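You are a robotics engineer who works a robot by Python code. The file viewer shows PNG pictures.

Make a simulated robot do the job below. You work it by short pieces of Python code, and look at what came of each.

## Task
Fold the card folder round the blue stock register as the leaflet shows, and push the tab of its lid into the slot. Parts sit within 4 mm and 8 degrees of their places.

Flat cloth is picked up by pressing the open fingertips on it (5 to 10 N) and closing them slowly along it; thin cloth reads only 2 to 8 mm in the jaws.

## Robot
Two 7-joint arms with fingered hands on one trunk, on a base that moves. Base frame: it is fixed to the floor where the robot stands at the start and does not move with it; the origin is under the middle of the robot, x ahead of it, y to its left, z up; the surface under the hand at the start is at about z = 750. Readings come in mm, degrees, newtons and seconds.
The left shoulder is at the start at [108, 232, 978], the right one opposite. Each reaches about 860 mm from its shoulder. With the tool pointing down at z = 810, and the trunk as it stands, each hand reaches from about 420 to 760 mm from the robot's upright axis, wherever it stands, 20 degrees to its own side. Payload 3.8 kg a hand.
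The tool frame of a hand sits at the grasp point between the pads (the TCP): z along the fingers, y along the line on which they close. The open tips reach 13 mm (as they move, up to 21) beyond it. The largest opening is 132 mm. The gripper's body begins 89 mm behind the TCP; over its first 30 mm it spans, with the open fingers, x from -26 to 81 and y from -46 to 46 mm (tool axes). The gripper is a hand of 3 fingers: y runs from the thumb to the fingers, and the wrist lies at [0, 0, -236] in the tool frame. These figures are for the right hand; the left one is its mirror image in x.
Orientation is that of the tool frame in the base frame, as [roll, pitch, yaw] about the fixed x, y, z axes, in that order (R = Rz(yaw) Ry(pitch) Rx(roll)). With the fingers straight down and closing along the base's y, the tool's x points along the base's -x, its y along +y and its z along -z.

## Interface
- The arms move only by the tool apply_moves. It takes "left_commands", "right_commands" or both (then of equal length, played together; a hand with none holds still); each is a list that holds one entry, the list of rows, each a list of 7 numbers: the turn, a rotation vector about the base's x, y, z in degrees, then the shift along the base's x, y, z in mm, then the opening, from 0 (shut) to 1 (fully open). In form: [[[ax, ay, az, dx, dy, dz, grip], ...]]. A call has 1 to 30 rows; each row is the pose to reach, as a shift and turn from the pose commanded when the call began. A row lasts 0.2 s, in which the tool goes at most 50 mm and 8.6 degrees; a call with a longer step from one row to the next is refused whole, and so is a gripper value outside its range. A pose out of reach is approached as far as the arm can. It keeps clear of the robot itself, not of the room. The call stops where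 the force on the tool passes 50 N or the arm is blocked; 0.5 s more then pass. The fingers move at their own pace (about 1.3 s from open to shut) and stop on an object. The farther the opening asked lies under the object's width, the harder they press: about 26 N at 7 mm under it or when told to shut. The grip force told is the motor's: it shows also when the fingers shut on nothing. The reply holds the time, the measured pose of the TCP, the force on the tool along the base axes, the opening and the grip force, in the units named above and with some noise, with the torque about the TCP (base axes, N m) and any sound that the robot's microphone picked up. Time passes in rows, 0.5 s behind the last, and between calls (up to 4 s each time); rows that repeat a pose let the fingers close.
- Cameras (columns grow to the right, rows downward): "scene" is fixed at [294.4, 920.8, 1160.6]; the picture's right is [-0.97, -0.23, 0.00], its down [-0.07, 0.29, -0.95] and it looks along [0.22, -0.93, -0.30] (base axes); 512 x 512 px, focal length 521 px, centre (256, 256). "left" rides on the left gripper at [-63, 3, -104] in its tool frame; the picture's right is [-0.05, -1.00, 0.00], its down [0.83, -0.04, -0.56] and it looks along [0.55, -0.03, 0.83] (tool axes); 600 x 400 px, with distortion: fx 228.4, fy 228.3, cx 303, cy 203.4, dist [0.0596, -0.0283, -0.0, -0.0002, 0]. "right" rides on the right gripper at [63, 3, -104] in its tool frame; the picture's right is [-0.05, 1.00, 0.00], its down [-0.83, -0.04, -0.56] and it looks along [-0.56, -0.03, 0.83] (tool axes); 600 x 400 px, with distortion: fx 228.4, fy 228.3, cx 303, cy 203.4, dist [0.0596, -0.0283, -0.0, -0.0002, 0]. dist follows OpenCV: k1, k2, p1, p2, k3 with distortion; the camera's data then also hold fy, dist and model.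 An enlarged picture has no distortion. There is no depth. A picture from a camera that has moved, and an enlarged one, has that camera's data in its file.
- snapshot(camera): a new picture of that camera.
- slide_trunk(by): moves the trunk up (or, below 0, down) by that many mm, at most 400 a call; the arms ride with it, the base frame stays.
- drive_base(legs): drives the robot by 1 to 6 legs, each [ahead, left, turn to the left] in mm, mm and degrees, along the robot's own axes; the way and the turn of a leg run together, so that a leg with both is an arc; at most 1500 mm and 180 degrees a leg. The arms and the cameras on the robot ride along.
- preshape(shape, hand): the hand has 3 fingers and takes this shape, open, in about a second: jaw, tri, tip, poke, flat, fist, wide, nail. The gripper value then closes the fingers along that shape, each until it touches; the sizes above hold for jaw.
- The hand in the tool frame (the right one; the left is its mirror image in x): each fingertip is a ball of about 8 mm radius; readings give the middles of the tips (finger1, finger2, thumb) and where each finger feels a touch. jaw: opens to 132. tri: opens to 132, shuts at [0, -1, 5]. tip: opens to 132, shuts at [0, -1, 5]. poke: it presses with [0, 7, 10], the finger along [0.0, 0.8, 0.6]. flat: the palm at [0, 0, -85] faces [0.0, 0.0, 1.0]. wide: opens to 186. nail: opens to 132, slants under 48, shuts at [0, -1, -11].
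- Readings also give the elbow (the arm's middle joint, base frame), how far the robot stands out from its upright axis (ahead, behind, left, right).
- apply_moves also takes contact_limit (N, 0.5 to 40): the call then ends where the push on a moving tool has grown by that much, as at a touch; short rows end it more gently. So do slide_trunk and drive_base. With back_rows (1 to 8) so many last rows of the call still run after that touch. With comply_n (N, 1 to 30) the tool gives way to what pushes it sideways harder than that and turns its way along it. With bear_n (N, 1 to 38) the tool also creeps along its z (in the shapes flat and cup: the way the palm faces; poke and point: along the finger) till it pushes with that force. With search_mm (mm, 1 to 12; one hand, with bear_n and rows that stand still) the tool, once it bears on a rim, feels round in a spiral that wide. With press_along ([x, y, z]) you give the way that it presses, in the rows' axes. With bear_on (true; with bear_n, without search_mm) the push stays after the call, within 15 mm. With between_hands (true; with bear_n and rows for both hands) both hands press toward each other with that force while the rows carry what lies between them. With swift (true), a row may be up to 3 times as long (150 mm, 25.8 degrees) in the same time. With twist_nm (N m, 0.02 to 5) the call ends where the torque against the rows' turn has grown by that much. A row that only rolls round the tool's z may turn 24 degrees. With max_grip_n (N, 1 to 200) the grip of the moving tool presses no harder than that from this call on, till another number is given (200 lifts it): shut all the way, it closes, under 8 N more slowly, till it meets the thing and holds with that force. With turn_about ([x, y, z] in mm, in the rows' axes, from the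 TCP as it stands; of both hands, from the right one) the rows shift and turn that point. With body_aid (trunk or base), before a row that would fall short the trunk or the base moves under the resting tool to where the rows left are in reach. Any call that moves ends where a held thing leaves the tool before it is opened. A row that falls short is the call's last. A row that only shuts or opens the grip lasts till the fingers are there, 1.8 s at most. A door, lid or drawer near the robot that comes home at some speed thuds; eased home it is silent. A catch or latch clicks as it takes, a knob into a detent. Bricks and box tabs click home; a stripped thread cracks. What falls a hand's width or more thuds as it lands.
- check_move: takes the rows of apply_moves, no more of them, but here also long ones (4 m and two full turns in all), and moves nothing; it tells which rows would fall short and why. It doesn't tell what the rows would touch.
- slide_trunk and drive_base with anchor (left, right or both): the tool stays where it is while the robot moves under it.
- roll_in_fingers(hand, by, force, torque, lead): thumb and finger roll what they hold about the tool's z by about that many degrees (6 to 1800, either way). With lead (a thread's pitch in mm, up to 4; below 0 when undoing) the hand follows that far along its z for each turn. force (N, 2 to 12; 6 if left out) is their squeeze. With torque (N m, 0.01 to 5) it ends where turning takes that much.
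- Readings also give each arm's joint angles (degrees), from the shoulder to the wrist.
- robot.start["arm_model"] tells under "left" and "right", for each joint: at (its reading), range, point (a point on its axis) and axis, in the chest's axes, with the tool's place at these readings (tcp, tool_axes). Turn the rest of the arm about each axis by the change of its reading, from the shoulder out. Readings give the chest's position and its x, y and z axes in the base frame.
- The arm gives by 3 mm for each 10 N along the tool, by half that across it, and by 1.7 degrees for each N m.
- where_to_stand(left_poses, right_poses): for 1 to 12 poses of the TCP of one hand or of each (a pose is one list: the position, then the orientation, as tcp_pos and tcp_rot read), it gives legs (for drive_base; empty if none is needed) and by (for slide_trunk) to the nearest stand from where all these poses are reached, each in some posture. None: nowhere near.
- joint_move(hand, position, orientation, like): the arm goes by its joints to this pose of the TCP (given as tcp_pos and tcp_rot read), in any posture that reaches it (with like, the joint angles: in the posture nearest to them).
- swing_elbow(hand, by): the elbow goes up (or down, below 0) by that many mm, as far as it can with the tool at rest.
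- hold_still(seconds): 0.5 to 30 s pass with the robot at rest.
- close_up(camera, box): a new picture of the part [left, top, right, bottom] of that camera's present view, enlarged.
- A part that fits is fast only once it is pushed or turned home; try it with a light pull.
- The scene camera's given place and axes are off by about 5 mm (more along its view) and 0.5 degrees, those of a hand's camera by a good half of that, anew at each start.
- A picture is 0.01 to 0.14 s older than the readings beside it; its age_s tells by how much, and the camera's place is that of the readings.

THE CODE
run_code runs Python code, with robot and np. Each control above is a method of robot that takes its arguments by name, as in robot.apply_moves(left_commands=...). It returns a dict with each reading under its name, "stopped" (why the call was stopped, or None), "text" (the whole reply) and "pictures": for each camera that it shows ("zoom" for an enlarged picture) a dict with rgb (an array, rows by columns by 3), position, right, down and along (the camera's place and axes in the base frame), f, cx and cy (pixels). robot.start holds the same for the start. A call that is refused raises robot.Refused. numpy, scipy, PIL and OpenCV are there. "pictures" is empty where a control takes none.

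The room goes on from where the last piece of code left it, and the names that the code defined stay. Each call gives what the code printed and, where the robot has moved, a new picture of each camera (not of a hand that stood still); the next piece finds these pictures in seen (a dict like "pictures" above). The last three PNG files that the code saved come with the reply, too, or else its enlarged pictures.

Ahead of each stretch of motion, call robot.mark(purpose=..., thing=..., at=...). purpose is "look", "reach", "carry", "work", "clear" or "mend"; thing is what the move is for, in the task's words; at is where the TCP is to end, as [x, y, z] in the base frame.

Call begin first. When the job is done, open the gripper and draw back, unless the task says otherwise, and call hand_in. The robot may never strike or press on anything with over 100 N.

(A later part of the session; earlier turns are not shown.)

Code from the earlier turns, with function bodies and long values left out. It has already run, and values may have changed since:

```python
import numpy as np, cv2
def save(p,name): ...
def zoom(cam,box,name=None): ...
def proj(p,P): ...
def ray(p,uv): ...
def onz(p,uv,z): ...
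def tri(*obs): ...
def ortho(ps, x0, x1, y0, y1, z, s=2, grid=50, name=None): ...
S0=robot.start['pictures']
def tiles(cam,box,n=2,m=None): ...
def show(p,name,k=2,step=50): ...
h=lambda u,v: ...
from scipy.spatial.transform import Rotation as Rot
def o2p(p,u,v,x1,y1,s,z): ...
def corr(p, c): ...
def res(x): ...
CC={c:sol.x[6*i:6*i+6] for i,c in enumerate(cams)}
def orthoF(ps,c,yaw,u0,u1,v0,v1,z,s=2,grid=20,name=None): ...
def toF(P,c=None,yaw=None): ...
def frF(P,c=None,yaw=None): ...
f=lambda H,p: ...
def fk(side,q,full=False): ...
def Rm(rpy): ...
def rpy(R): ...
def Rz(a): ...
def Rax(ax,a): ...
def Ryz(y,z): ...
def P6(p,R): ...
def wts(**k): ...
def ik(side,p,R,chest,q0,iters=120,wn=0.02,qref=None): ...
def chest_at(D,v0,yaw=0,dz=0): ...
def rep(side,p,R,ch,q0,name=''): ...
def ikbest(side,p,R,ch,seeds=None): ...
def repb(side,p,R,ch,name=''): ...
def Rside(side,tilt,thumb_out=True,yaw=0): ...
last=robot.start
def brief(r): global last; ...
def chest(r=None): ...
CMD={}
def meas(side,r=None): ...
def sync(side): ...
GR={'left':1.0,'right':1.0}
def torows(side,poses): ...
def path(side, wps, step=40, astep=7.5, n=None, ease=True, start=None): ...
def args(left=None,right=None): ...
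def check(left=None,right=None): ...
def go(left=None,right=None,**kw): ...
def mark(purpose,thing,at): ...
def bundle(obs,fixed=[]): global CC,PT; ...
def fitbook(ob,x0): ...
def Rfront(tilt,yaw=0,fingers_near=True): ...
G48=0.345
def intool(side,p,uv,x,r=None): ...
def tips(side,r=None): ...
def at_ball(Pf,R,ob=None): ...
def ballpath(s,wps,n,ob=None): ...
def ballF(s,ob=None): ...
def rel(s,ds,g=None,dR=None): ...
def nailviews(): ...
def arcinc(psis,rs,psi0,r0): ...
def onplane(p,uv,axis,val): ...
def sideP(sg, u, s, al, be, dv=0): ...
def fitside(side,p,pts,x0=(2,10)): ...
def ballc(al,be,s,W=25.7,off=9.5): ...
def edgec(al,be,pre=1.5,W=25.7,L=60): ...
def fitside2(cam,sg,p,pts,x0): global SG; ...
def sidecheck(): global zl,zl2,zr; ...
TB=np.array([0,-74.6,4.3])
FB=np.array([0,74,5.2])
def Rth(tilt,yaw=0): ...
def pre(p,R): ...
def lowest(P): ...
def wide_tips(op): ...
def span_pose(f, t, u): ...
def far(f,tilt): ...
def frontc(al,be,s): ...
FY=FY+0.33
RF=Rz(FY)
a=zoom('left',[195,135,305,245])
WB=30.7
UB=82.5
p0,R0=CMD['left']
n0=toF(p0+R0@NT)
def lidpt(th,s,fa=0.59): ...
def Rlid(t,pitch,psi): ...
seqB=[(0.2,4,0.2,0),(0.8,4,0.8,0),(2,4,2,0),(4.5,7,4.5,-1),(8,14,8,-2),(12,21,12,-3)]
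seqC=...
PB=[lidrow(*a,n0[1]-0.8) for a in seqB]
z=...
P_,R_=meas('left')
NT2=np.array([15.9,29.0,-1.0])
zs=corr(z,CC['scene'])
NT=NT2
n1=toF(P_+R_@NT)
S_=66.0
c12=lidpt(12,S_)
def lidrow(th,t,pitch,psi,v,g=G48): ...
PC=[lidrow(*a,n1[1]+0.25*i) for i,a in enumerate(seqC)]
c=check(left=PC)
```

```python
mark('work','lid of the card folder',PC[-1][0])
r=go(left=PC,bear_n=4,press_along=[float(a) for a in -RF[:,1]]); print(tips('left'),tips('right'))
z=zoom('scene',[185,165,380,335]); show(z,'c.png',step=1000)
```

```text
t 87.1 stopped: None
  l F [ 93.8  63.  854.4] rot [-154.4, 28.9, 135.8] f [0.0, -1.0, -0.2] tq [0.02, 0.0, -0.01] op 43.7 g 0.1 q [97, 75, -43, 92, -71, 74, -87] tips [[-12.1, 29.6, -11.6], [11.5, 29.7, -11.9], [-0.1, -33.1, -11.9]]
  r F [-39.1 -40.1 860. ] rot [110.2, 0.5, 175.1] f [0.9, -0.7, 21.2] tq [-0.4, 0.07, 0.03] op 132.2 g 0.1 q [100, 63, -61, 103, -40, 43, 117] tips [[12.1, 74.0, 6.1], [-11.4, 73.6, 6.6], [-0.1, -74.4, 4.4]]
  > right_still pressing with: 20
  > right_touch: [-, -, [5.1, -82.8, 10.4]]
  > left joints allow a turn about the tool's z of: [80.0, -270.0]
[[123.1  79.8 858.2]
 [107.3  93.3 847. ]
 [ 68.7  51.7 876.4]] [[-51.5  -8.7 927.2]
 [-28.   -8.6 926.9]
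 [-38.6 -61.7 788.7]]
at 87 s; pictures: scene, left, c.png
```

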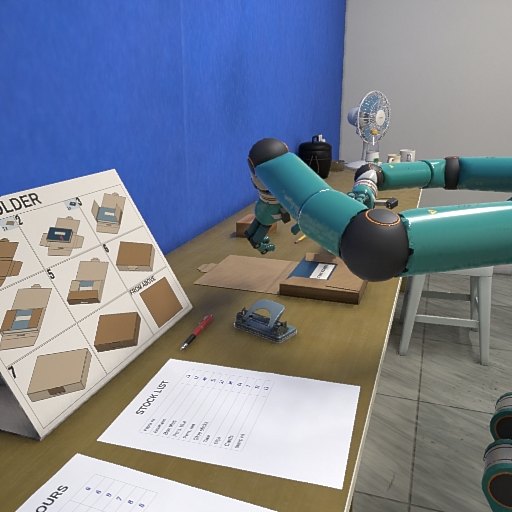

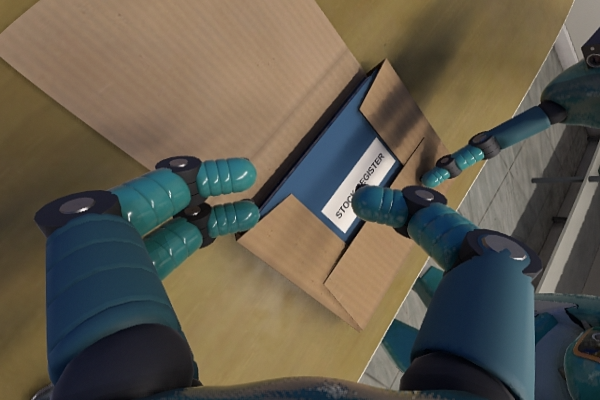

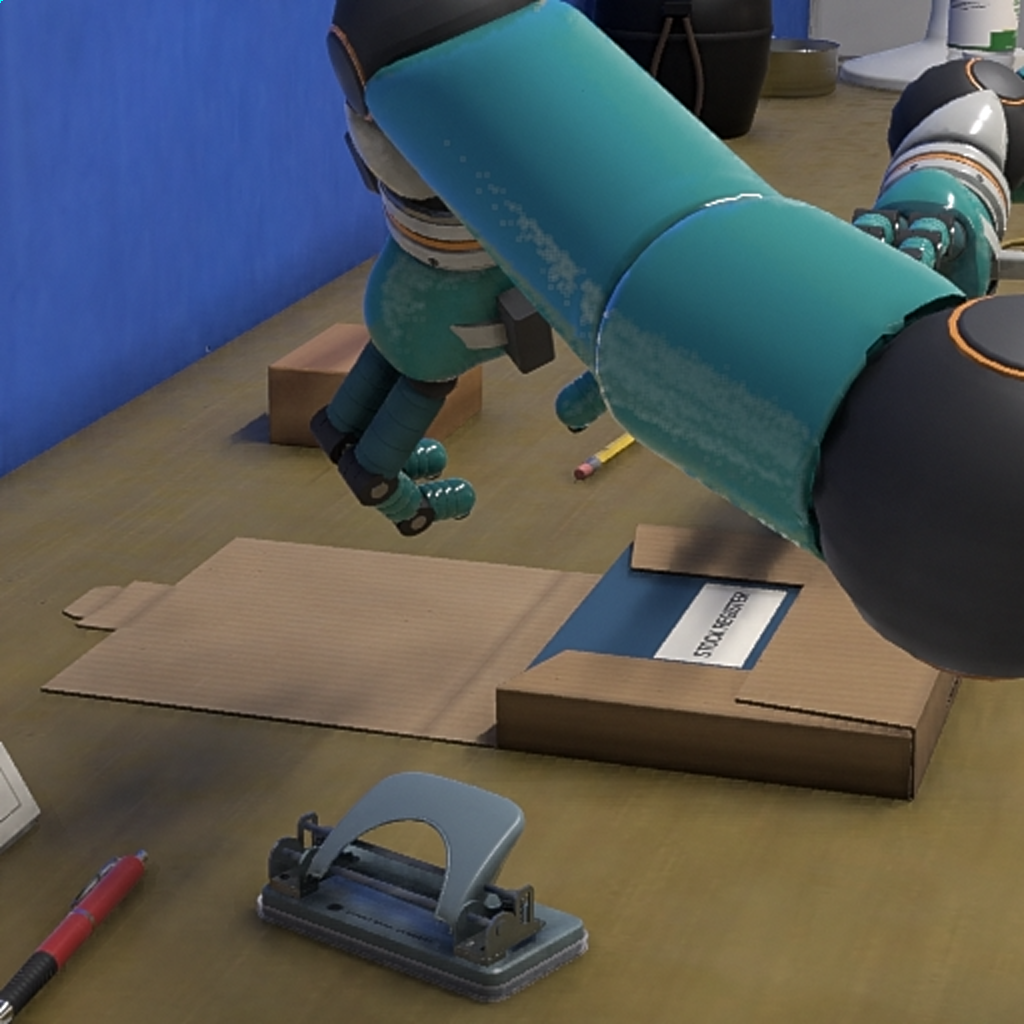

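```python
zs=corr(z,CC['scene']); L=corr(seen['left'],CC['left'])
print('scene lid',[toF(onz(zs,h(*uv),752.2)).round(1) for uv in [(42,688),(237,538),(496,744)]],'front foot',toF(onz(zs,h(913,797),750.7)).round(1))
zl=zoom('left',[220,40,460,340]); show(zl,'a.png')
print('table edge (left cam)',[toF(onz(L,uv,749)).round(1) for uv in [(361,382),(390,325),(527,92),(575,2)]])
sc=corr(seen['scene'],CC['scene'])
print('table edge (scene)',[toF(onz(sc,uv,750.7)).round(1) for uv in [(393,320),(380,370),(362,440)]])
print('left cam lid',[toF(onz(L,uv,750.5)).round(1) for uv in [(1,34),(1,57),(148,170),(315,1),(365,72)]])
```

```text
scene lid [array([283.2, 104.1, 752.2]), array([ 279.8, -114.5,  752.2]), array([ 86.1, 106.1, 752.2])] front foot [-77.2 105.7 750.7]
table edge (left cam) [array([-149.4,  160.7,  749. ]), array([-146.1,   87. ,  749. ]), array([-152.2, -352.6,  749. ]), array([-160.9, -642.7,  749. ])]
table edge (scene) [array([-147. ,  161. ,  750.7]), array([-141.7,  352. ,  750.7]), array([-137.1,  528. ,  750.7])]
left cam lid [array([283.7,  92.5, 750.5]), array([272.9, 103.6, 750.5]), array([167.4, 106.1, 750.5]), array([ 164.9, -116.4,  750.5]), array([  82.5, -115. ,  750.5])]
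at 87 s; pictures: a.png
```

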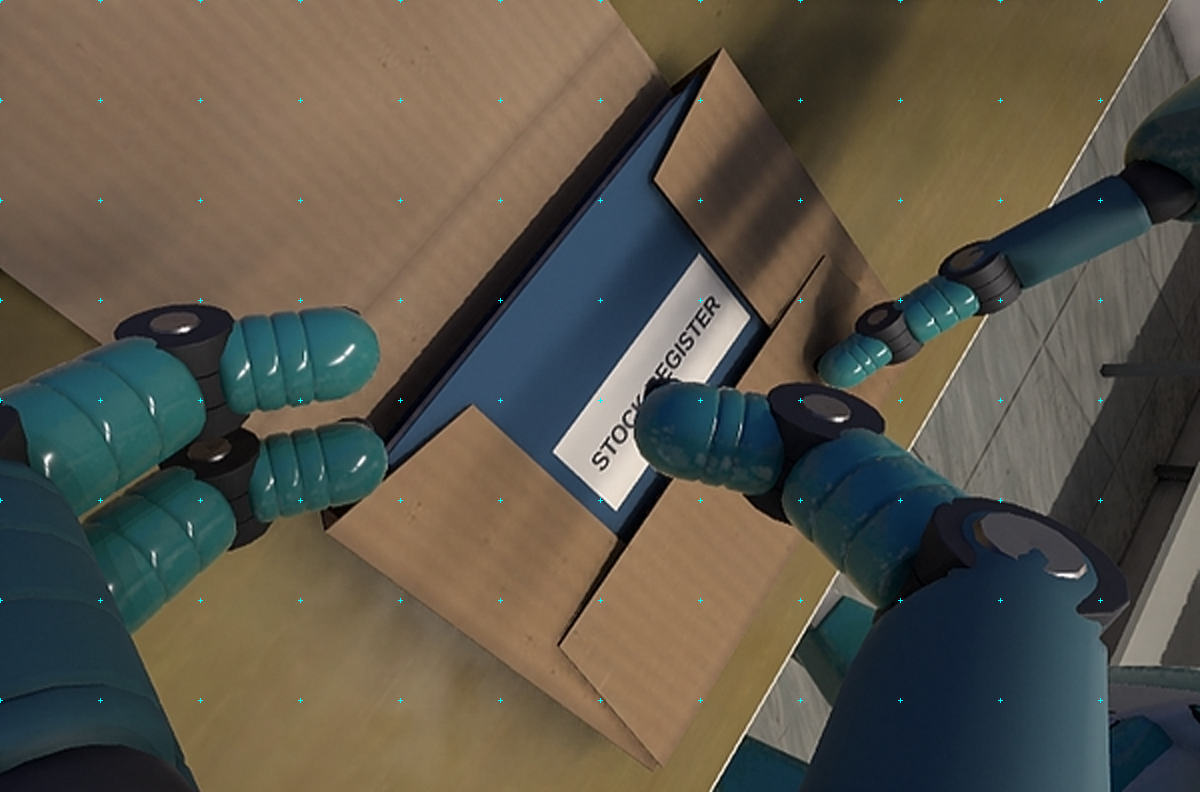

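```python
FC=frF([0.5,-4.7,0]); FY=FY-0.6; RF=Rz(FY); print(FY)
print('table edge',[toF(onz(L,uv,749)).round(1) for uv in [(390,325),(527,92)]],toF(onz(corr(S0['left'],CC['left']),(200,161.5),749)).round(1),toF(onz(corr(S0['left'],CC['left']),(540,205),749)).round(1))
sync('left'); Rl=Rside('left',12,False)
PL=ballpath('left',[([135,25,815],Rlid(25,12,12),G48),([140,0,764],Rl,G48)],10)
print(max(np.degrees(Rot.from_matrix(b[1]@a[1].T).magnitude()) for a,b in zip([CMD['left']]+PL,PL)))
c=check(left=PL)
if 'every row' in c['text']:
    mark('mend','lid of the card folder',PL[-1][0])
    r=go(left=PL); print(tips('left'),tips('right'))
    r=go(left=rel('left',[[0,0,-3]]*6),bear_n=18,press_along=[0,0,-1]); print(tips('left'),tips('right'))
    z=zoom('scene',[185,165,380,335]); show(z,'c.png',step=1000)
```

```text
-4.9399999999999995
table edge [array([-147.5,   90.2,  749. ]), array([-149.1, -349.5,  749. ])] [-144.9  278.2  749. ] [-146.4 -289.8  749. ]
5.352113924111773
CHECK every row is in reach
left fingertips at the last pose, as now bent (base frame): [[550.0, -186.0, 764.0], [526.0, -184.0, 764.0], [533.0, -245.0, 779.0]]
t 90.4 stopped: None
  l F [142.5 -32.2 760.5] rot [-167.7, 0.2, 175.1] f [-0.3, 0.3, -0.3] tq [-0.01, -0.02, -0.01] op 43.7 g 0.2 q [115, 43, -64, 60, -90, 87, -38] tips [[-12.1, 29.6, -11.6], [11.5, 29.7, -11.9], [-0.1, -33.1, -11.9]]
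  r F [-39.3 -35.5 860.6] rot [110.1, 0.5, 175.1] f [0.4, 0.4, 21.7] tq [-0.35, 0.06, 0.01] op 132.2 g 0.1 q [100, 63, -61, 103, -40, 43, 117] tips [[12.1, 74.0, 6.1], [-11.4, 73.6, 6.6], [0.1, -74.9, 4.6]]
  > right_still pressing with: 20
  > right_touch: [-, -, [5.1, -83.1, 11.1]]
  > left joints allow a turn about the tool's z of: [130.0, -210.0]
[[ 1.546e+02 -8.000e-01  7.656e+02]
 [ 1.310e+02 -6.000e-01  7.658e+02]
 [ 1.426e+02 -6.200e+01  7.792e+02]] [[-52.   -4.3 927.9]
 [-28.5  -4.  927.5]
 [-38.7 -56.9 788.7]]
t 92.1 stopped: None
  l F [142.1 -31.5 755. ] rot [-168.5, 0.6, 175.2] f [-1.1, 3.8, 20.0] tq [0.62, -0.05, 0.04] op 43.8 g 0.0 q [115, 43, -64, 60, -90, 86, -38] tips [[-12.1, 29.6, -11.6], [11.5, 29.7, -11.9], [-0.1, -33.1, -11.9]]
  r F [-39.3 -35.1 861.1] rot [110.0, 0.6, 175.2] f [2.3, -0.2, 20.5] tq [-0.38, -0.01, 0.01] op 132.2 g 0.0 q [100, 63, -61, 103, -40, 43, 117] tips [[12.1, 74.0, 6.1], [-11.4, 73.6, 6.6], [-0.3, -75.1, 4.1]]
  > left_mean force: [-0.57, 3.68, 15.97]
  > left_touch: [[-11.4, 31.9, -3.7], [11.3, 31.6, -4.1], -]
  > right_mean force: [1.33, 0.7, 19.98]
  > right_still pressing with: 20
  > right_touch: [-, -, [5.0, -83.9, 10.5]]
  > left joints allow a turn about the tool's z of: [130.0, -210.0]
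[[ 1.540e+02 -2.000e-01  7.606e+02]
 [ 1.304e+02 -1.000e-01  7.606e+02]
 [ 1.420e+02 -6.160e+01  7.733e+02]] [[-52.2  -4.  928.4]
 [-28.7  -3.7 928.1]
 [-38.2 -56.9 789.1]]
at 92 s; pictures: scene, left, c.png
```

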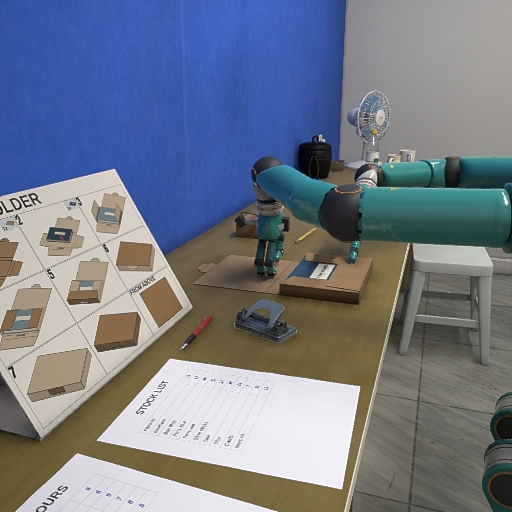

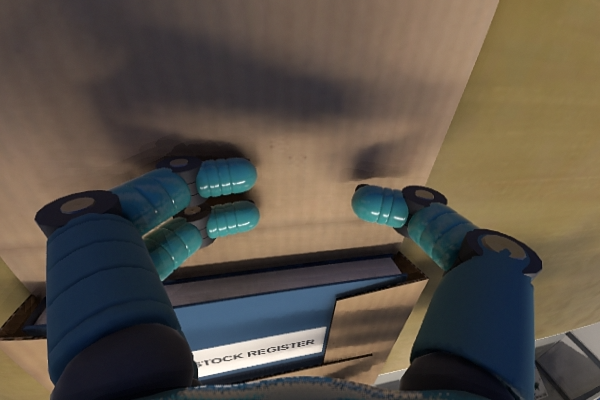

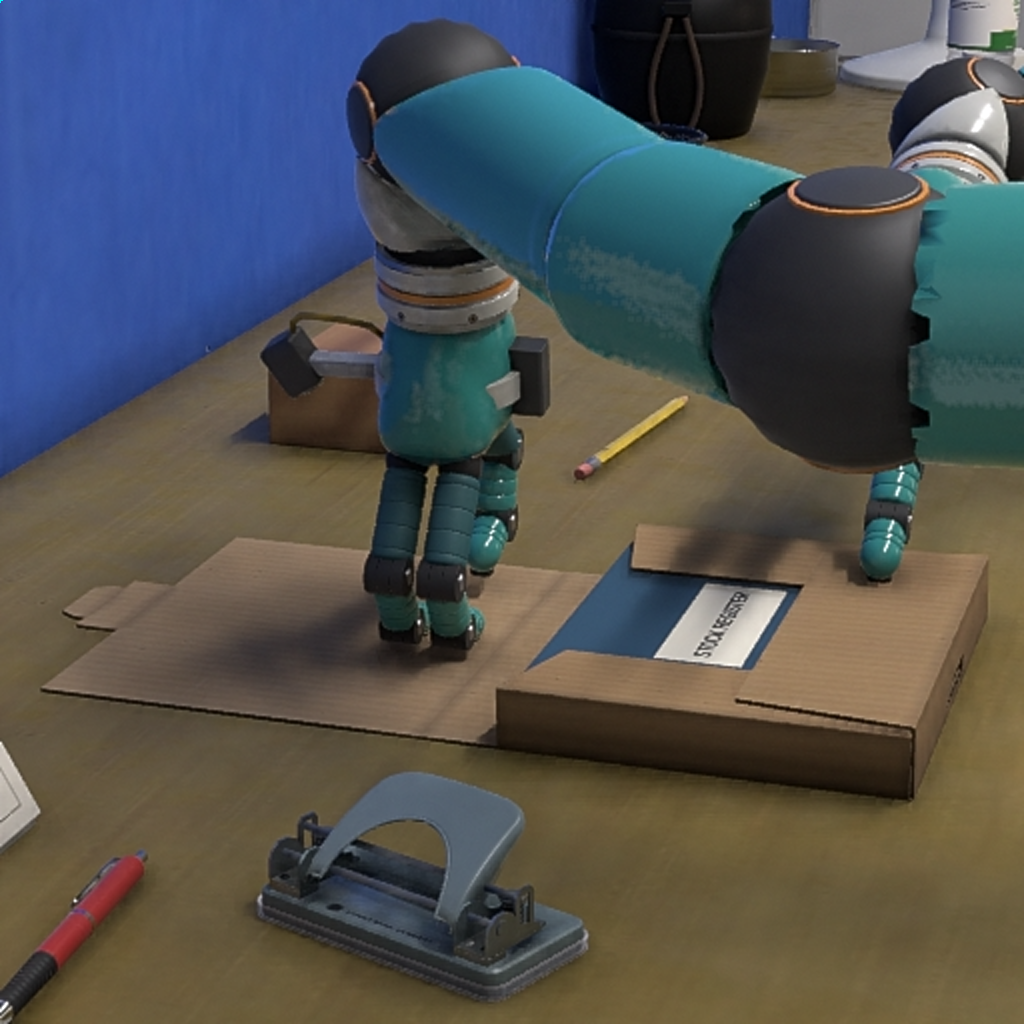

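```python
import inspect
ps={c:robot.snapshot(camera=c)['pictures'][c] for c in ['scene','left','right']}
show(ps['left'],'l.png'); show(ps['right'],'r.png')
z=zoom('scene',[170,130,400,300],'s.png')
print(last['text'])
```

```text
clock: 92.1
left_tcp_pos: [536.3, -215.7, 755.0]
left_tcp_rot: [-168.5, 0.6, 175.2]
left_contact_force: [-1.1, 3.8, 20.0]
left_mean force: [-0.57, 3.68, 15.97]
left_ft_torque: [0.62, -0.05, 0.04]
left_opening: 43.8
left_grip_force: 0.0
left_shape: nail
left_fingertips: [[-12.1, 29.6, -11.6], [11.5, 29.7, -11.9], [-0.1, -33.1, -11.9]]
left_touch: [[-11.4, 31.9, -3.7], [11.3, 31.6, -4.1], -]
left_joint angles: [114.8, 42.9, -64.2, 60.1, -90.3, 86.3, -38.2]
left_elbow: [352.0, 61.3, 959.1]
right_tcp_pos: [355.3, -203.6, 861.1]
right_tcp_rot: [110.0, 0.6, 175.2]
right_contact_force: [2.3, -0.2, 20.5]
right_mean force: [1.33, 0.7, 19.98]
right_still pressing with: 20
right_ft_torque: [-0.38, -0.01, 0.01]
right_opening: 132.2
right_grip_force: 0.0
right_shape: nail
right_fingertips: [[12.1, 74.0, 6.1], [-11.4, 73.6, 6.6], [-0.3, -75.1, 4.1]]
right_touch: [-, -, [5.0, -83.9, 10.5]]
right_joint angles: [100.4, 62.6, -61.1, 103.1, -39.7, 42.8, 116.9]
right_elbow: [118.4, -623.6, 932.5]
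left joints allow a turn about the tool's z of: [130.0, -210.0]
trunk travel left (down, up): [-267.0, 214.0]
robot x, y, heading: [-134.8, -126.6, -15.2]
stands out: [754.0, 297.0, 377.0, 488.0]
chest position: [-77.9, -140.1, 971.7]
chest axes: [[0.8001, -0.2093, -0.5622], [0.2531, 0.9674, 0.0], [0.5439, -0.1423, 0.827]]
at 92 s; pictures: l.png, r.png, s.png
```

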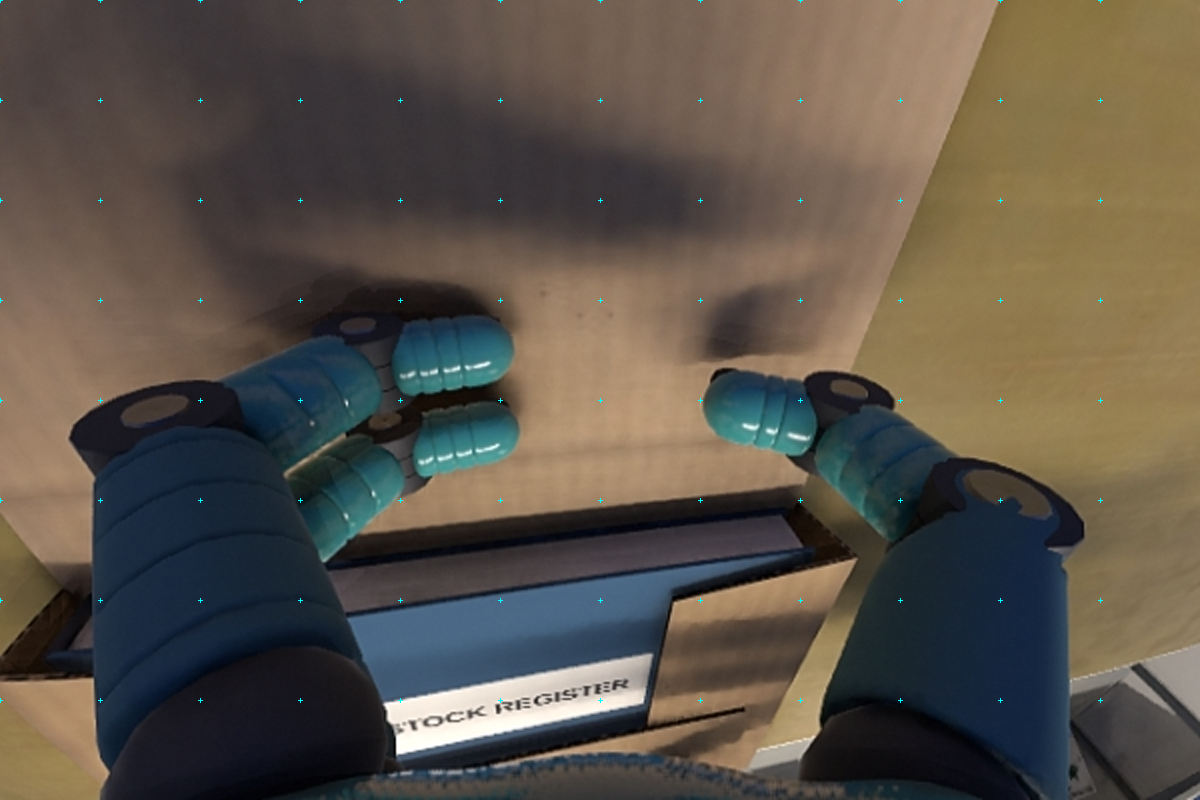

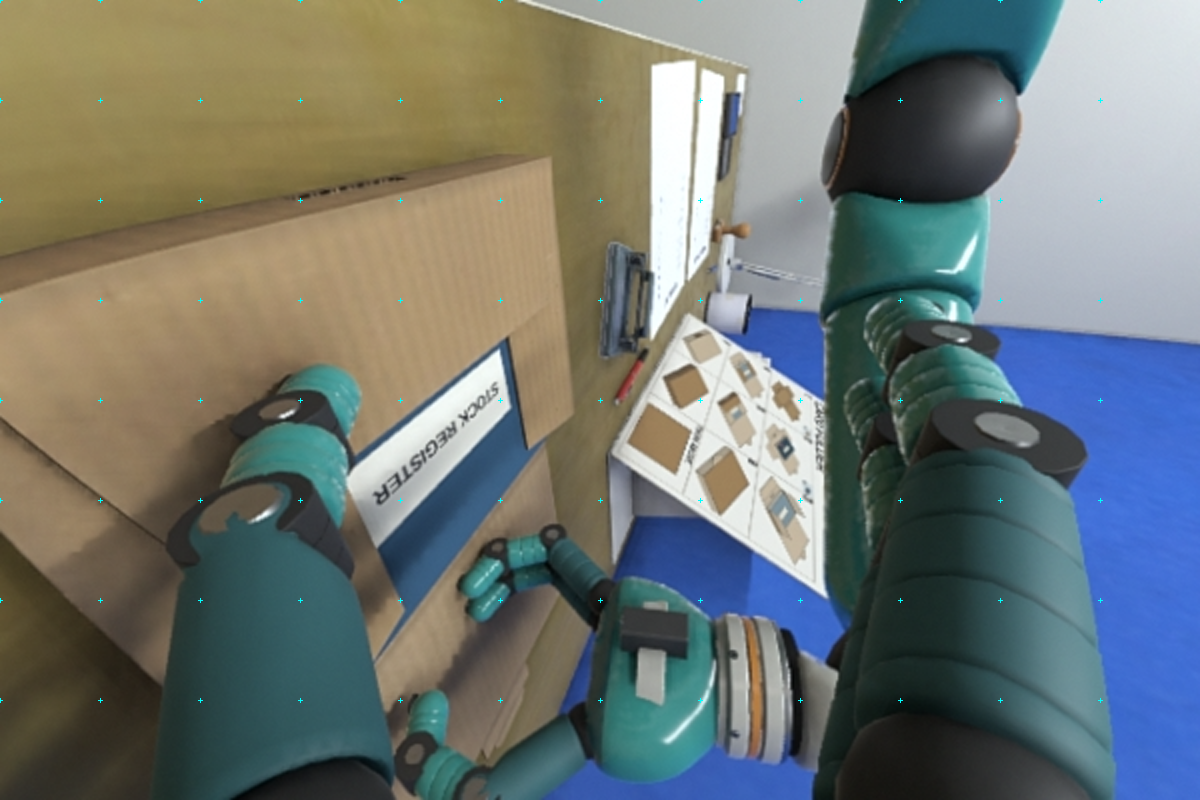

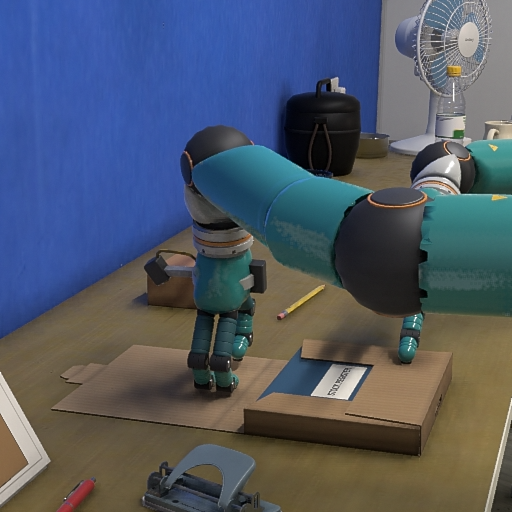

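```python
fr=np.array([0,0.05,0.16,0.3,0.44,0.58,0.72,0.86,0.96,1.0])
Lr=rel('left',[(-119*f,0,0) for f in fr])
Rr=rel('right',[(-141*f,0,5.5) for f in fr])
r=check(left=Lr,right=Rr)
RL=Rside('left',70,False)
D=-119
W=[Lr[-1],(at_ball((D+135,100,830),Rside('left',40,False),FB),Rside('left',40,False),0.7),(at_ball((D+126,130,760),RL,FB),RL,1.0),(at_ball((D+126,88,759),RL,FB),RL,1.0)]
for a in [20,45,70,90,115,140,160]:
    W.append((at_ball((D+82.3+140*np.cos(np.radians(a)),88,759+140*np.sin(np.radians(a))),RL,FB),RL,1.0))
W.append((at_ball((D-15,85,791),RL,FB),RL,1.0))
r=check(left=W)
```

```text
CHECK every row is in reach
left fingertips at the last pose, as now bent (base frame): [[432.0, -176.0, 747.0], [408.0, -174.0, 747.0], [415.0, -235.0, 762.0]]
right fingertips at the last pose, as now bent (base frame): [[206.0, -160.0, 924.0], [229.0, -162.0, 924.0], [213.0, -213.0, 785.0]]
CHECK every row is in reach
left fingertips at the last pose, as now bent (base frame): [[283.0, -78.0, 826.0], [259.0, -76.0, 826.0], [270.0, -97.0, 885.0]]
at 92 s; pictures: scene
```

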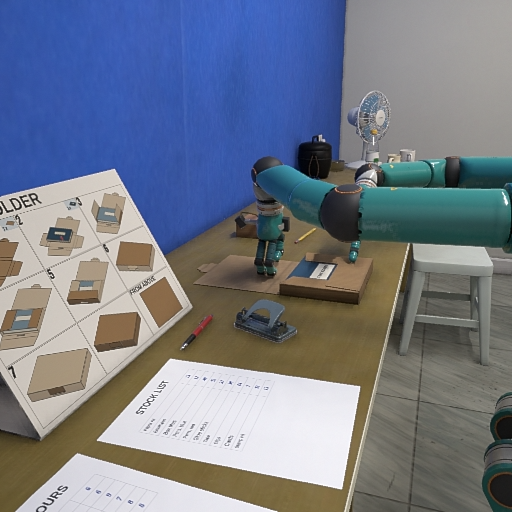

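```python
r=check(left=rel('left',[(0,0,0)]),right=rel('right',[(0,0,0)]))
print(r.keys())
for s in ['left','right']:
    P,R=meas(s); print(s,(P+np.array(last[s+'_fingertips'])@R.T).round(1))
    P,R=CMD[s]; print(s,'CMD',(P+np.array(last[s+'_fingertips'])@R.T).round(1))
```

```text
CHECK every row is in reach
left fingertips at the last pose, as now bent (base frame): [[551.0, -186.0, 747.0], [527.0, -184.0, 747.0], [534.0, -245.0, 762.0]]
right fingertips at the last pose, as now bent (base frame): [[346.0, -172.0, 919.0], [370.0, -174.0, 919.0], [354.0, -226.0, 779.0]]
dict_keys(['stopped', 'text', 'every row is in reach', 'left fingertips at the last pose, as now bent (base frame)', 'right fingertips at the last pose, as now bent (base frame)', 'pictures'])
left [[ 550.9 -185.5  760.6]
 [ 527.4 -183.4  760.6]
 [ 533.7 -245.6  773.3]]
left CMD [[ 550.9 -185.5  760.6]
 [ 527.4 -183.4  760.6]
 [ 533.7 -245.6  773.3]]
right [[ 345.1 -171.6  928.4]
 [ 368.6 -173.2  928.1]
 [ 354.5 -225.4  789.1]]
right CMD [[ 345.8 -174.3  923. ]
 [ 369.2 -176.   922.6]
 [ 354.  -229.8  784.3]]
at 92 s; pictures: scene
```

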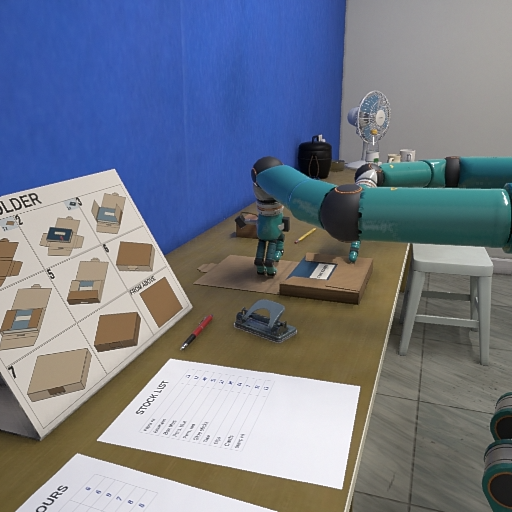

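```python
mark('mend','card folder',frF((-39,-35,861)))
r=robot.apply_moves(**args(None,rel('right',[(0,0,3),(0,0,6),(0,0,6),(0,0,6)]))); brief(r)
CMD['right']=(CMD['right'][0]+[0,0,6],CMD['right'][1])
print(r['text'])
r=check(left=rel('left',[(0,0,0)]),right=rel('right',[(0,0,0)]))
print(tips('left'),tips('right'))
```

```text
t 93.4 stopped: None
  l F [142.3 -32.6 755.4] rot [-168.5, 0.5, 175.2] f [-1.6, 2.9, 21.0] tq [0.68, 0.0, 0.07] op 43.7 g 0.1 q [115, 43, -64, 60, -90, 86, -38] tips [[-11.8, 31.0, -11.0], [12.2, 31.7, -11.5], [-0.1, -33.1, -11.9]]
  r F [-39.4 -34.1 863.6] rot [109.6, 0.6, 175.3] f [2.6, 1.9, 13.2] tq [-0.08, -0.1, 0.04] op 132.2 g 0.0 q [100, 63, -61, 103, -39, 43, 117] tips [[12.1, 74.0, 6.1], [-11.4, 73.6, 6.6], [0.0, -77.3, 3.0]]
  > left_mean force: [-1.69, 3.02, 20.94]
  > left_touch: [[-11.0, 32.2, -2.8], [12.2, 31.5, -3.7], -]
  > right_mean force: [2.53, 2.87, 13.07]
  > right_touch: [-, -, [5.2, -85.5, 9.6]]
  > right joints allow a turn about the tool's z of: [130.0, -310.0]
clock: 93.4
left_tcp_pos: [536.4, -216.8, 755.4]
left_tcp_rot: [-168.5, 0.5, 175.2]
left_contact_force: [-1.6, 2.9, 21.0]
left_mean force: [-1.69, 3.02, 20.94]
left_ft_torque: [0.68, 0.0, 0.07]
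left_opening: 43.7
left_grip_force: 0.1
left_shape: nail
left_fingertips: [[-11.8, 31.0, -11.0], [12.2, 31.7, -11.5], [-0.1, -33.1, -11.9]]
left_touch: [[-11.0, 32.2, -2.8], [12.2, 31.5, -3.7], -]
left_joint angles: [114.9, 42.8, -64.2, 60.0, -90.3, 86.5, -38.2]
left_elbow: [354.9, 58.7, 958.8]
right_tcp_pos: [355.3, -202.6, 863.6]
right_tcp_rot: [109.6, 0.6, 175.3]
right_contact_force: [2.6, 1.9, 13.2]
right_mean force: [2.53, 2.87, 13.07]
right_ft_torque: [-0.08, -0.1, 0.04]
right_opening: 132.2
right_grip_force: 0.0
right_shape: nail
right_fingertips: [[12.1, 74.0, 6.1], [-11.4, 73.6, 6.6], [0.0, -77.3, 3.0]]
right_touch: [-, -, [5.2, -85.5, 9.6]]
right_joint angles: [100.3, 62.6, -60.8, 103.2, -39.4, 42.7, 116.7]
right_elbow: [118.4, -623.6, 932.5]
right joints allow a turn about the tool's z of: [130.0, -310.0]
trunk travel left (down, up): [-267.0, 214.0]
robot x, y, heading: [-134.8, -126.6, -15.2]
stands out: [754.0, 297.0, 377.0, 488.0]
chest position: [-77.6, -140.0, 971.6]
chest axes: [[0.7999, -0.2093, -0.5625], [0.2531, 0.9674, -0.0001], [0.5442, -0.1423, 0.8268]]
CHECK every row is in reach
left fingertips at the last pose, as now bent (base frame): [[551.0, -185.0, 747.0], [527.0, -183.0, 747.0], [534.0, -245.0, 762.0]]
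right fingertips at the last pose, as now bent (base frame): [[346.0, -172.0, 925.0], [370.0, -174.0, 925.0], [354.0, -227.0, 784.0]]
[[ 1.539e+02 -0.000e+00  7.601e+02]
 [ 1.299e+02  7.000e-01  7.602e+02]
 [ 1.423e+02 -6.270e+01  7.737e+02]] [[-52.3  -3.5 931.1]
 [-28.8  -3.1 930.8]
 [-38.5 -57.2 789.8]]
at 93 s; pictures: scene
```

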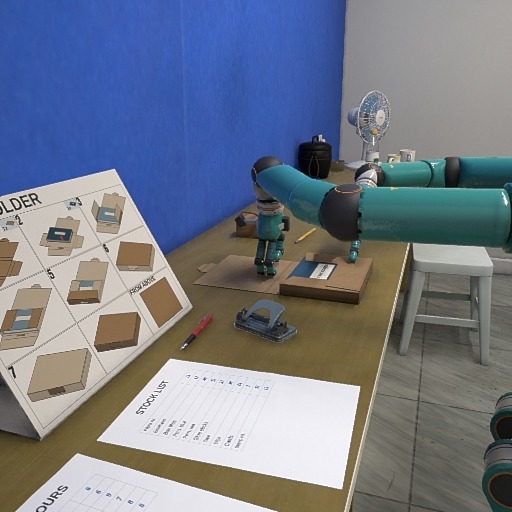

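```python
mark('mend','card folder',frF((142-50,-31.5,755)))
fr=np.array([0,0,4,14,26,38,47,50.])
Lr=rel('left',[(-f,0,0) for f in fr]); Rr=rel('right',[(-f*1.1,0,4.2) for f in fr])
r=go(left=Lr,right=Rr)
print(tips('left'),tips('right'))
r=check(left=rel('left',[(0,0,0)]),right=rel('right',[(0,0,0)]))
print(CMD)
```

```text
t 95.5 stopped: None
  l F [ 98.  -33.7 755. ] rot [-168.3, 1.1, 174.6] f [10.8, -2.0, 19.3] tq [0.64, -0.02, -0.39] op 43.6 g 0.0 q [112, 49, -64, 77, -91, 86, -28] tips [[-11.8, 31.0, -11.0], [12.0, 30.0, -11.3], [-0.1, -33.1, -11.9]]
  r F [-94.8 -35.6 863.3] rot [110.2, 0.1, 175.4] f [-1.7, -0.9, 6.3] tq [-0.19, 0.13, -0.07] op 131.5 g 0.0 q [99, 69, -62, 117, -41, 36, 122] tips [[12.1, 74.0, 6.1], [-11.4, 73.6, 6.6], [0.1, -75.9, 3.2]]
  > left_touch: [[-11.0, 31.8, -2.8], [12.3, 32.5, -4.7], -]
  > right_touch: [-, -, [-5.5, -84.3, 9.6]]
  > left joints allow a turn about the tool's z of: [140.0, -200.0]
  > right joints allow a turn about the tool's z of: [130.0, -320.0]
[[110.   -1.2 759.7]
 [ 86.2  -2.  759.8]
 [ 97.5 -63.7 773.4]] [[-107.2   -4.4  930.6]
 [ -83.7   -4.   930.1]
 [ -94.6  -58.8  791. ]]
CHECK every row is in reach
left fingertips at the last pose, as now bent (base frame): [[501.0, -181.0, 747.0], [477.0, -180.0, 747.0], [484.0, -241.0, 762.0]]
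right fingertips at the last pose, as now bent (base frame): [[291.0, -168.0, 929.0], [315.0, -170.0, 929.0], [299.0, -221.0, 788.0]]
{'left': (array([ 492.2, -214.1,  755. ]), array([[-9.95378495e-01,  9.60287272e-02, -3.68825560e-04],
       [ 9.40909703e-02,  9.74510622e-01, -2.03656420e-01],
       [-1.91974424e-02, -2.02749924e-01, -9.79042352e-01]])), 'right': (array([ 300.60430184, -202.36381346,  866.2       ]), array([[-0.99648679,  0.02632416,  0.07950547],
       [ 0.08367733,  0.35250839,  0.93206005],
       [-0.00349065,  0.93543833, -0.35347269]]))}
at 96 s; pictures: scene, right, left
```

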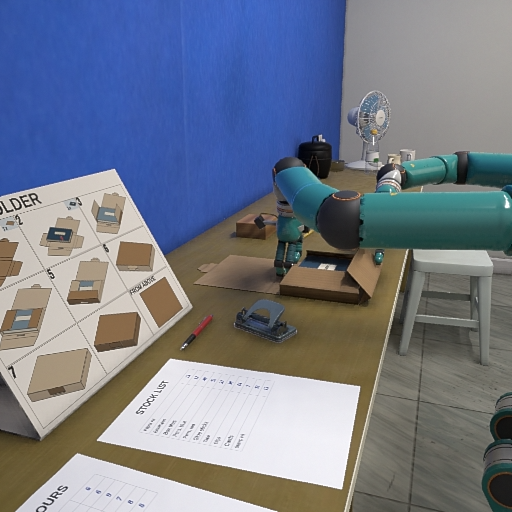

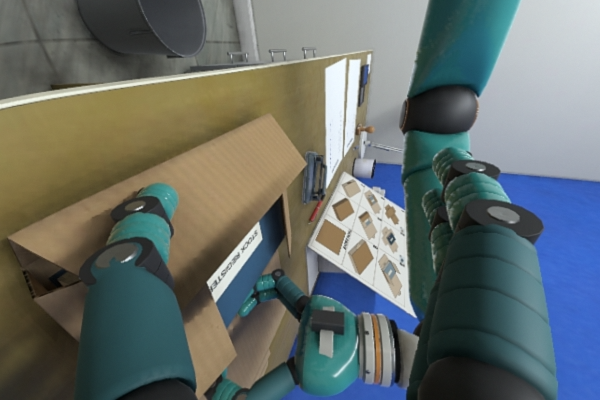

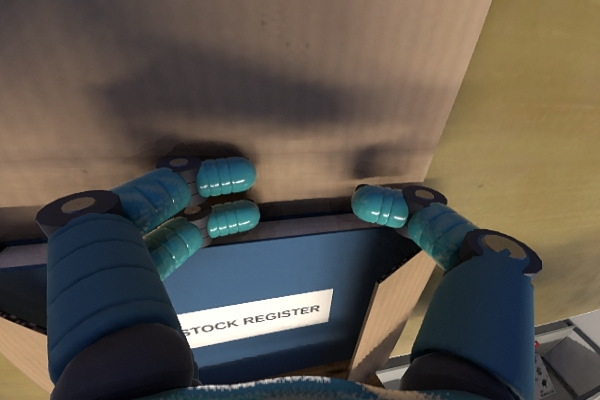

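```python
show(seen['left'],'l.png'); show(seen['right'],'r.png')
z=zoom('scene',[270,210,400,340],'s.png')
print(last['text'])
```

```text
clock: 95.5
left_tcp_pos: [492.2, -214.1, 755.0]
left_tcp_rot: [-168.3, 1.1, 174.6]
left_contact_force: [10.8, -2.0, 19.3]
left_ft_torque: [0.64, -0.02, -0.39]
left_opening: 43.6
left_grip_force: 0.0
left_shape: nail
left_fingertips: [[-11.8, 31.0, -11.0], [12.0, 30.0, -11.3], [-0.1, -33.1, -11.9]]
left_touch: [[-11.0, 31.8, -2.8], [12.3, 32.5, -4.7], -]
left_joint angles: [112.2, 48.7, -63.5, 77.1, -90.6, 85.7, -28.0]
left_elbow: [351.3, 96.5, 955.5]
right_tcp_pos: [300.0, -199.4, 863.3]
right_tcp_rot: [110.2, 0.1, 175.4]
right_contact_force: [-1.7, -0.9, 6.3]
right_ft_torque: [-0.19, 0.13, -0.07]
right_opening: 131.5
right_grip_force: 0.0
right_shape: nail
right_fingertips: [[12.1, 74.0, 6.1], [-11.4, 73.6, 6.6], [0.1, -75.9, 3.2]]
right_touch: [-, -, [-5.5, -84.3, 9.6]]
right_joint angles: [99.2, 69.4, -62.0, 116.7, -41.2, 36.0, 121.6]
right_elbow: [88.9, -647.6, 941.7]
left joints allow a turn about the tool's z of: [140.0, -200.0]
right joints allow a turn about the tool's z of: [130.0, -320.0]
trunk travel left (down, up): [-267.0, 214.0]
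robot x, y, heading: [-134.8, -126.6, -15.2]
stands out: [708.0, 296.0, 410.0, 514.0]
chest position: [-75.9, -140.8, 971.4]
chest axes: [[0.7992, -0.209, -0.5636], [0.2531, 0.9674, 0.0002], [0.5452, -0.1428, 0.8261]]
at 96 s; pictures: l.png, r.png, s.png
```

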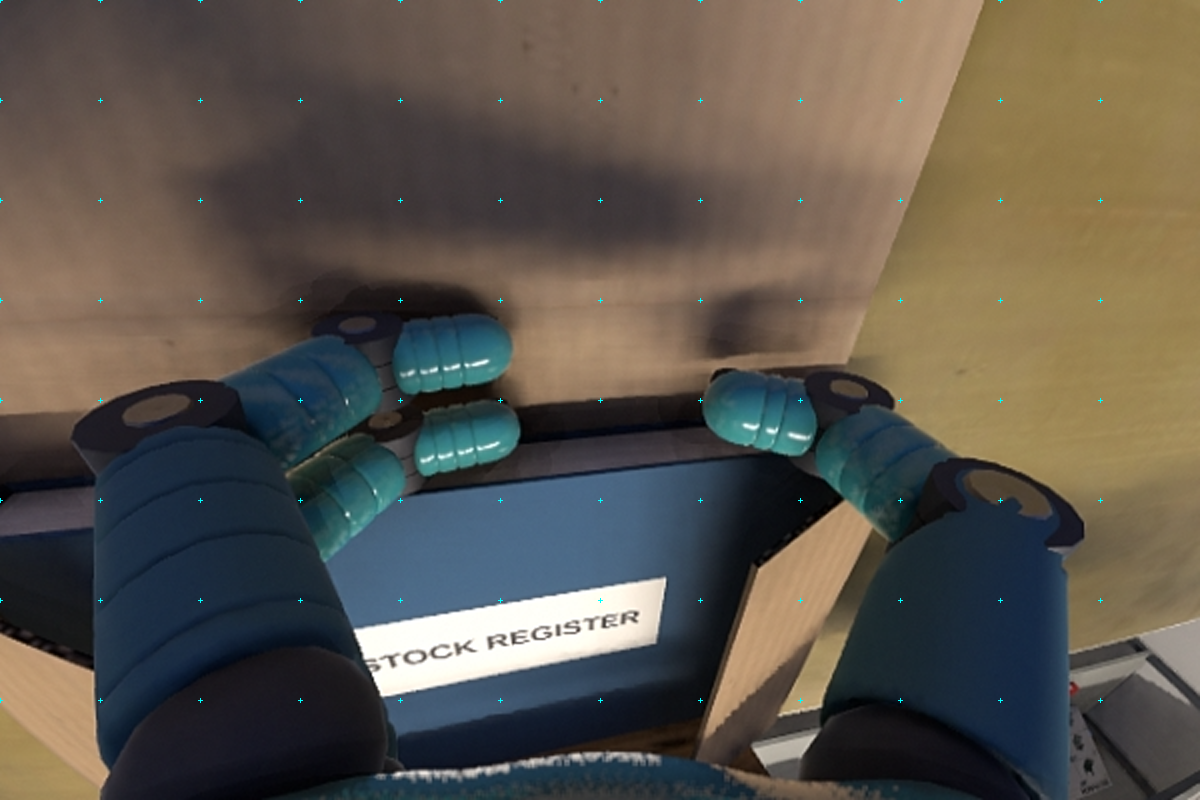

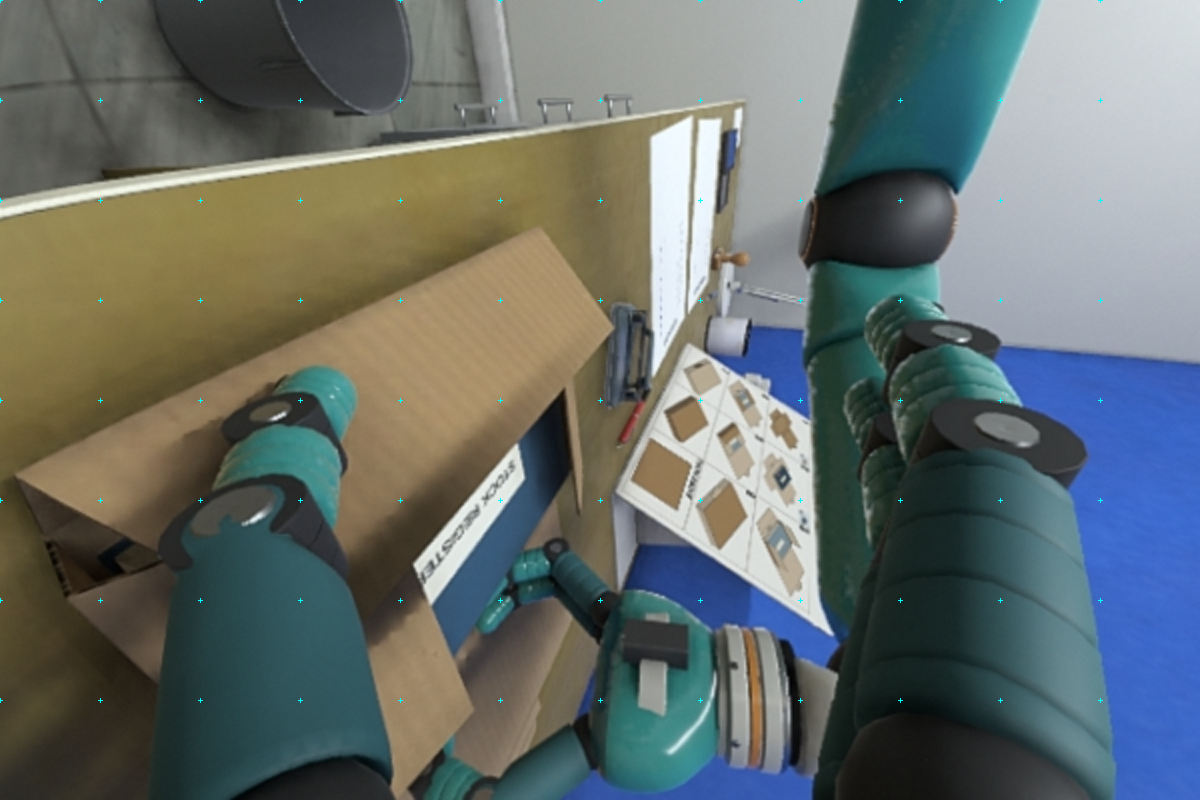

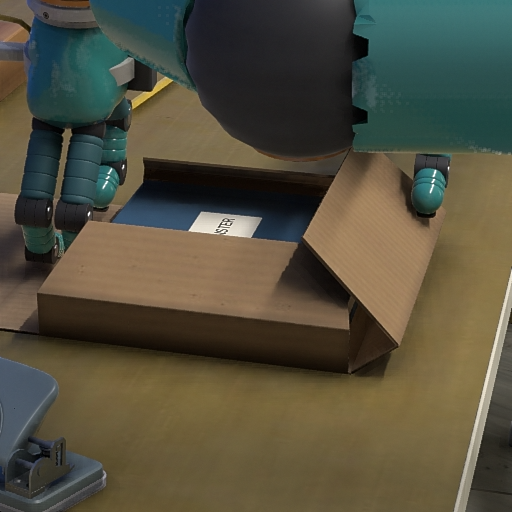

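```python
zs=corr(zoom('scene',[185,215,400,330]),CC['scene'])
pl=corr(seen['left'],CC['left']); pr=corr(seen['right'],CC['right'])
a=orthoF(zs,FC,FY,-160,330,-160,160,752.2,s=2,name='os.png')
b=orthoF(pl,FC,FY,-40,220,-150,150,750.3,s=3,name='ol.png')
c=orthoF(pl,FC,FY,-100,120,-150,150,769.8,s=3,name='ob.png')
```

```text
at 96 s; pictures: os.png, ol.png, ob.png
```

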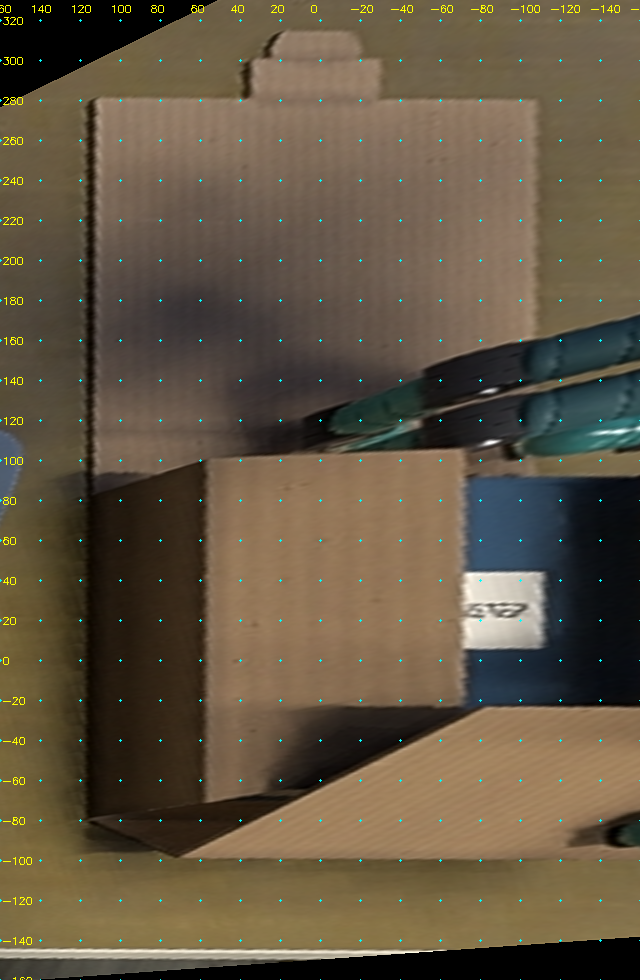

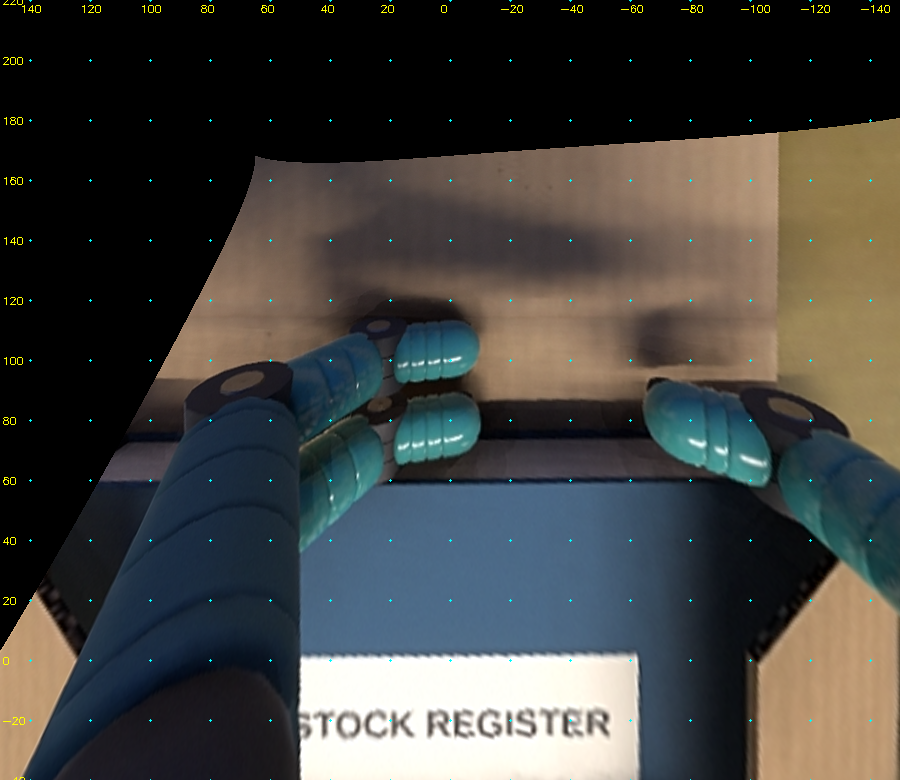

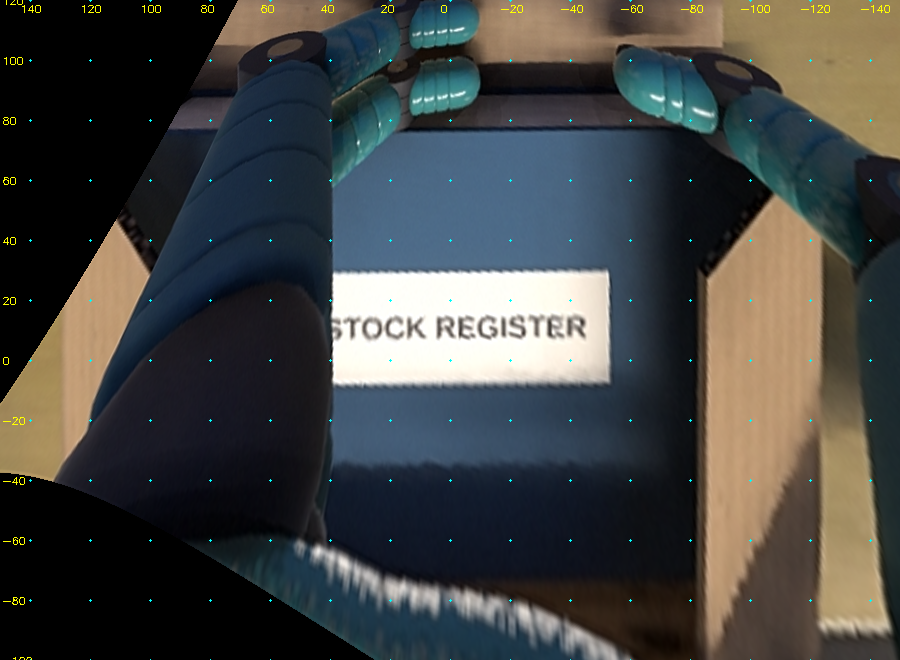

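```python
from scipy.optimize import least_squares
def fitcmd(s,n=10,apply=True):
    rng=np.random.default_rng(1); obs=[]
    T=np.array(last[s+'_fingertips'],float)
    for i in range(n):
        a=rng.uniform(-3,3,3); d=rng.uniform(-3,3,3)+[0,0,5]
        r=robot.check_move(**{s+'_commands':[[[float(x) for x in list(a)+list(d)+[GR[s]]]]]})
        obs.append((a,d,np.array(r[s+' fingertips at the last pose, as now bent (base frame)'])))
    P0,R0=meas(s)
    def res(x):
        R=Rot.from_rotvec(np.radians(x[3:])).as_matrix()@R0
        return np.concatenate([(P0+x[:3]+d+T@(Rot.from_rotvec(np.radians(a)).as_matrix()@R).T-Y).ravel() for a,d,Y in obs])
    o=least_squares(res,np.zeros(6)); x=o.x
    print(s,'cmd-meas',x.round(2),'rms',np.sqrt(np.mean(o.fun**2)).round(2))
    if apply: CMD[s]=(P0+x[:3],Rot.from_rotvec(np.radians(x[3:])).as_matrix()@R0)
fitcmd('left'); fitcmd('right')
print(ballF('right',TB), rpy(CMD['right'][1]), rpy(CMD['left'][1]), toF(CMD['left'][0]))
```

```text
left cmd-meas [ -5.6    1.94 -12.08  -0.83   0.48   0.49] rms 0.45
right cmd-meas [ 0.93  0.32 -2.1   0.79 -0.38 -1.36] rms 0.34
[-93.7263657  -55.93422342 789.3961814 ] [109.37757319   0.40508929 174.03632326] [-167.43180284    0.69965782  175.10079239] [ 92.24239839 -32.2753992  742.92367777]
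at 96 s; pictures: scene
```

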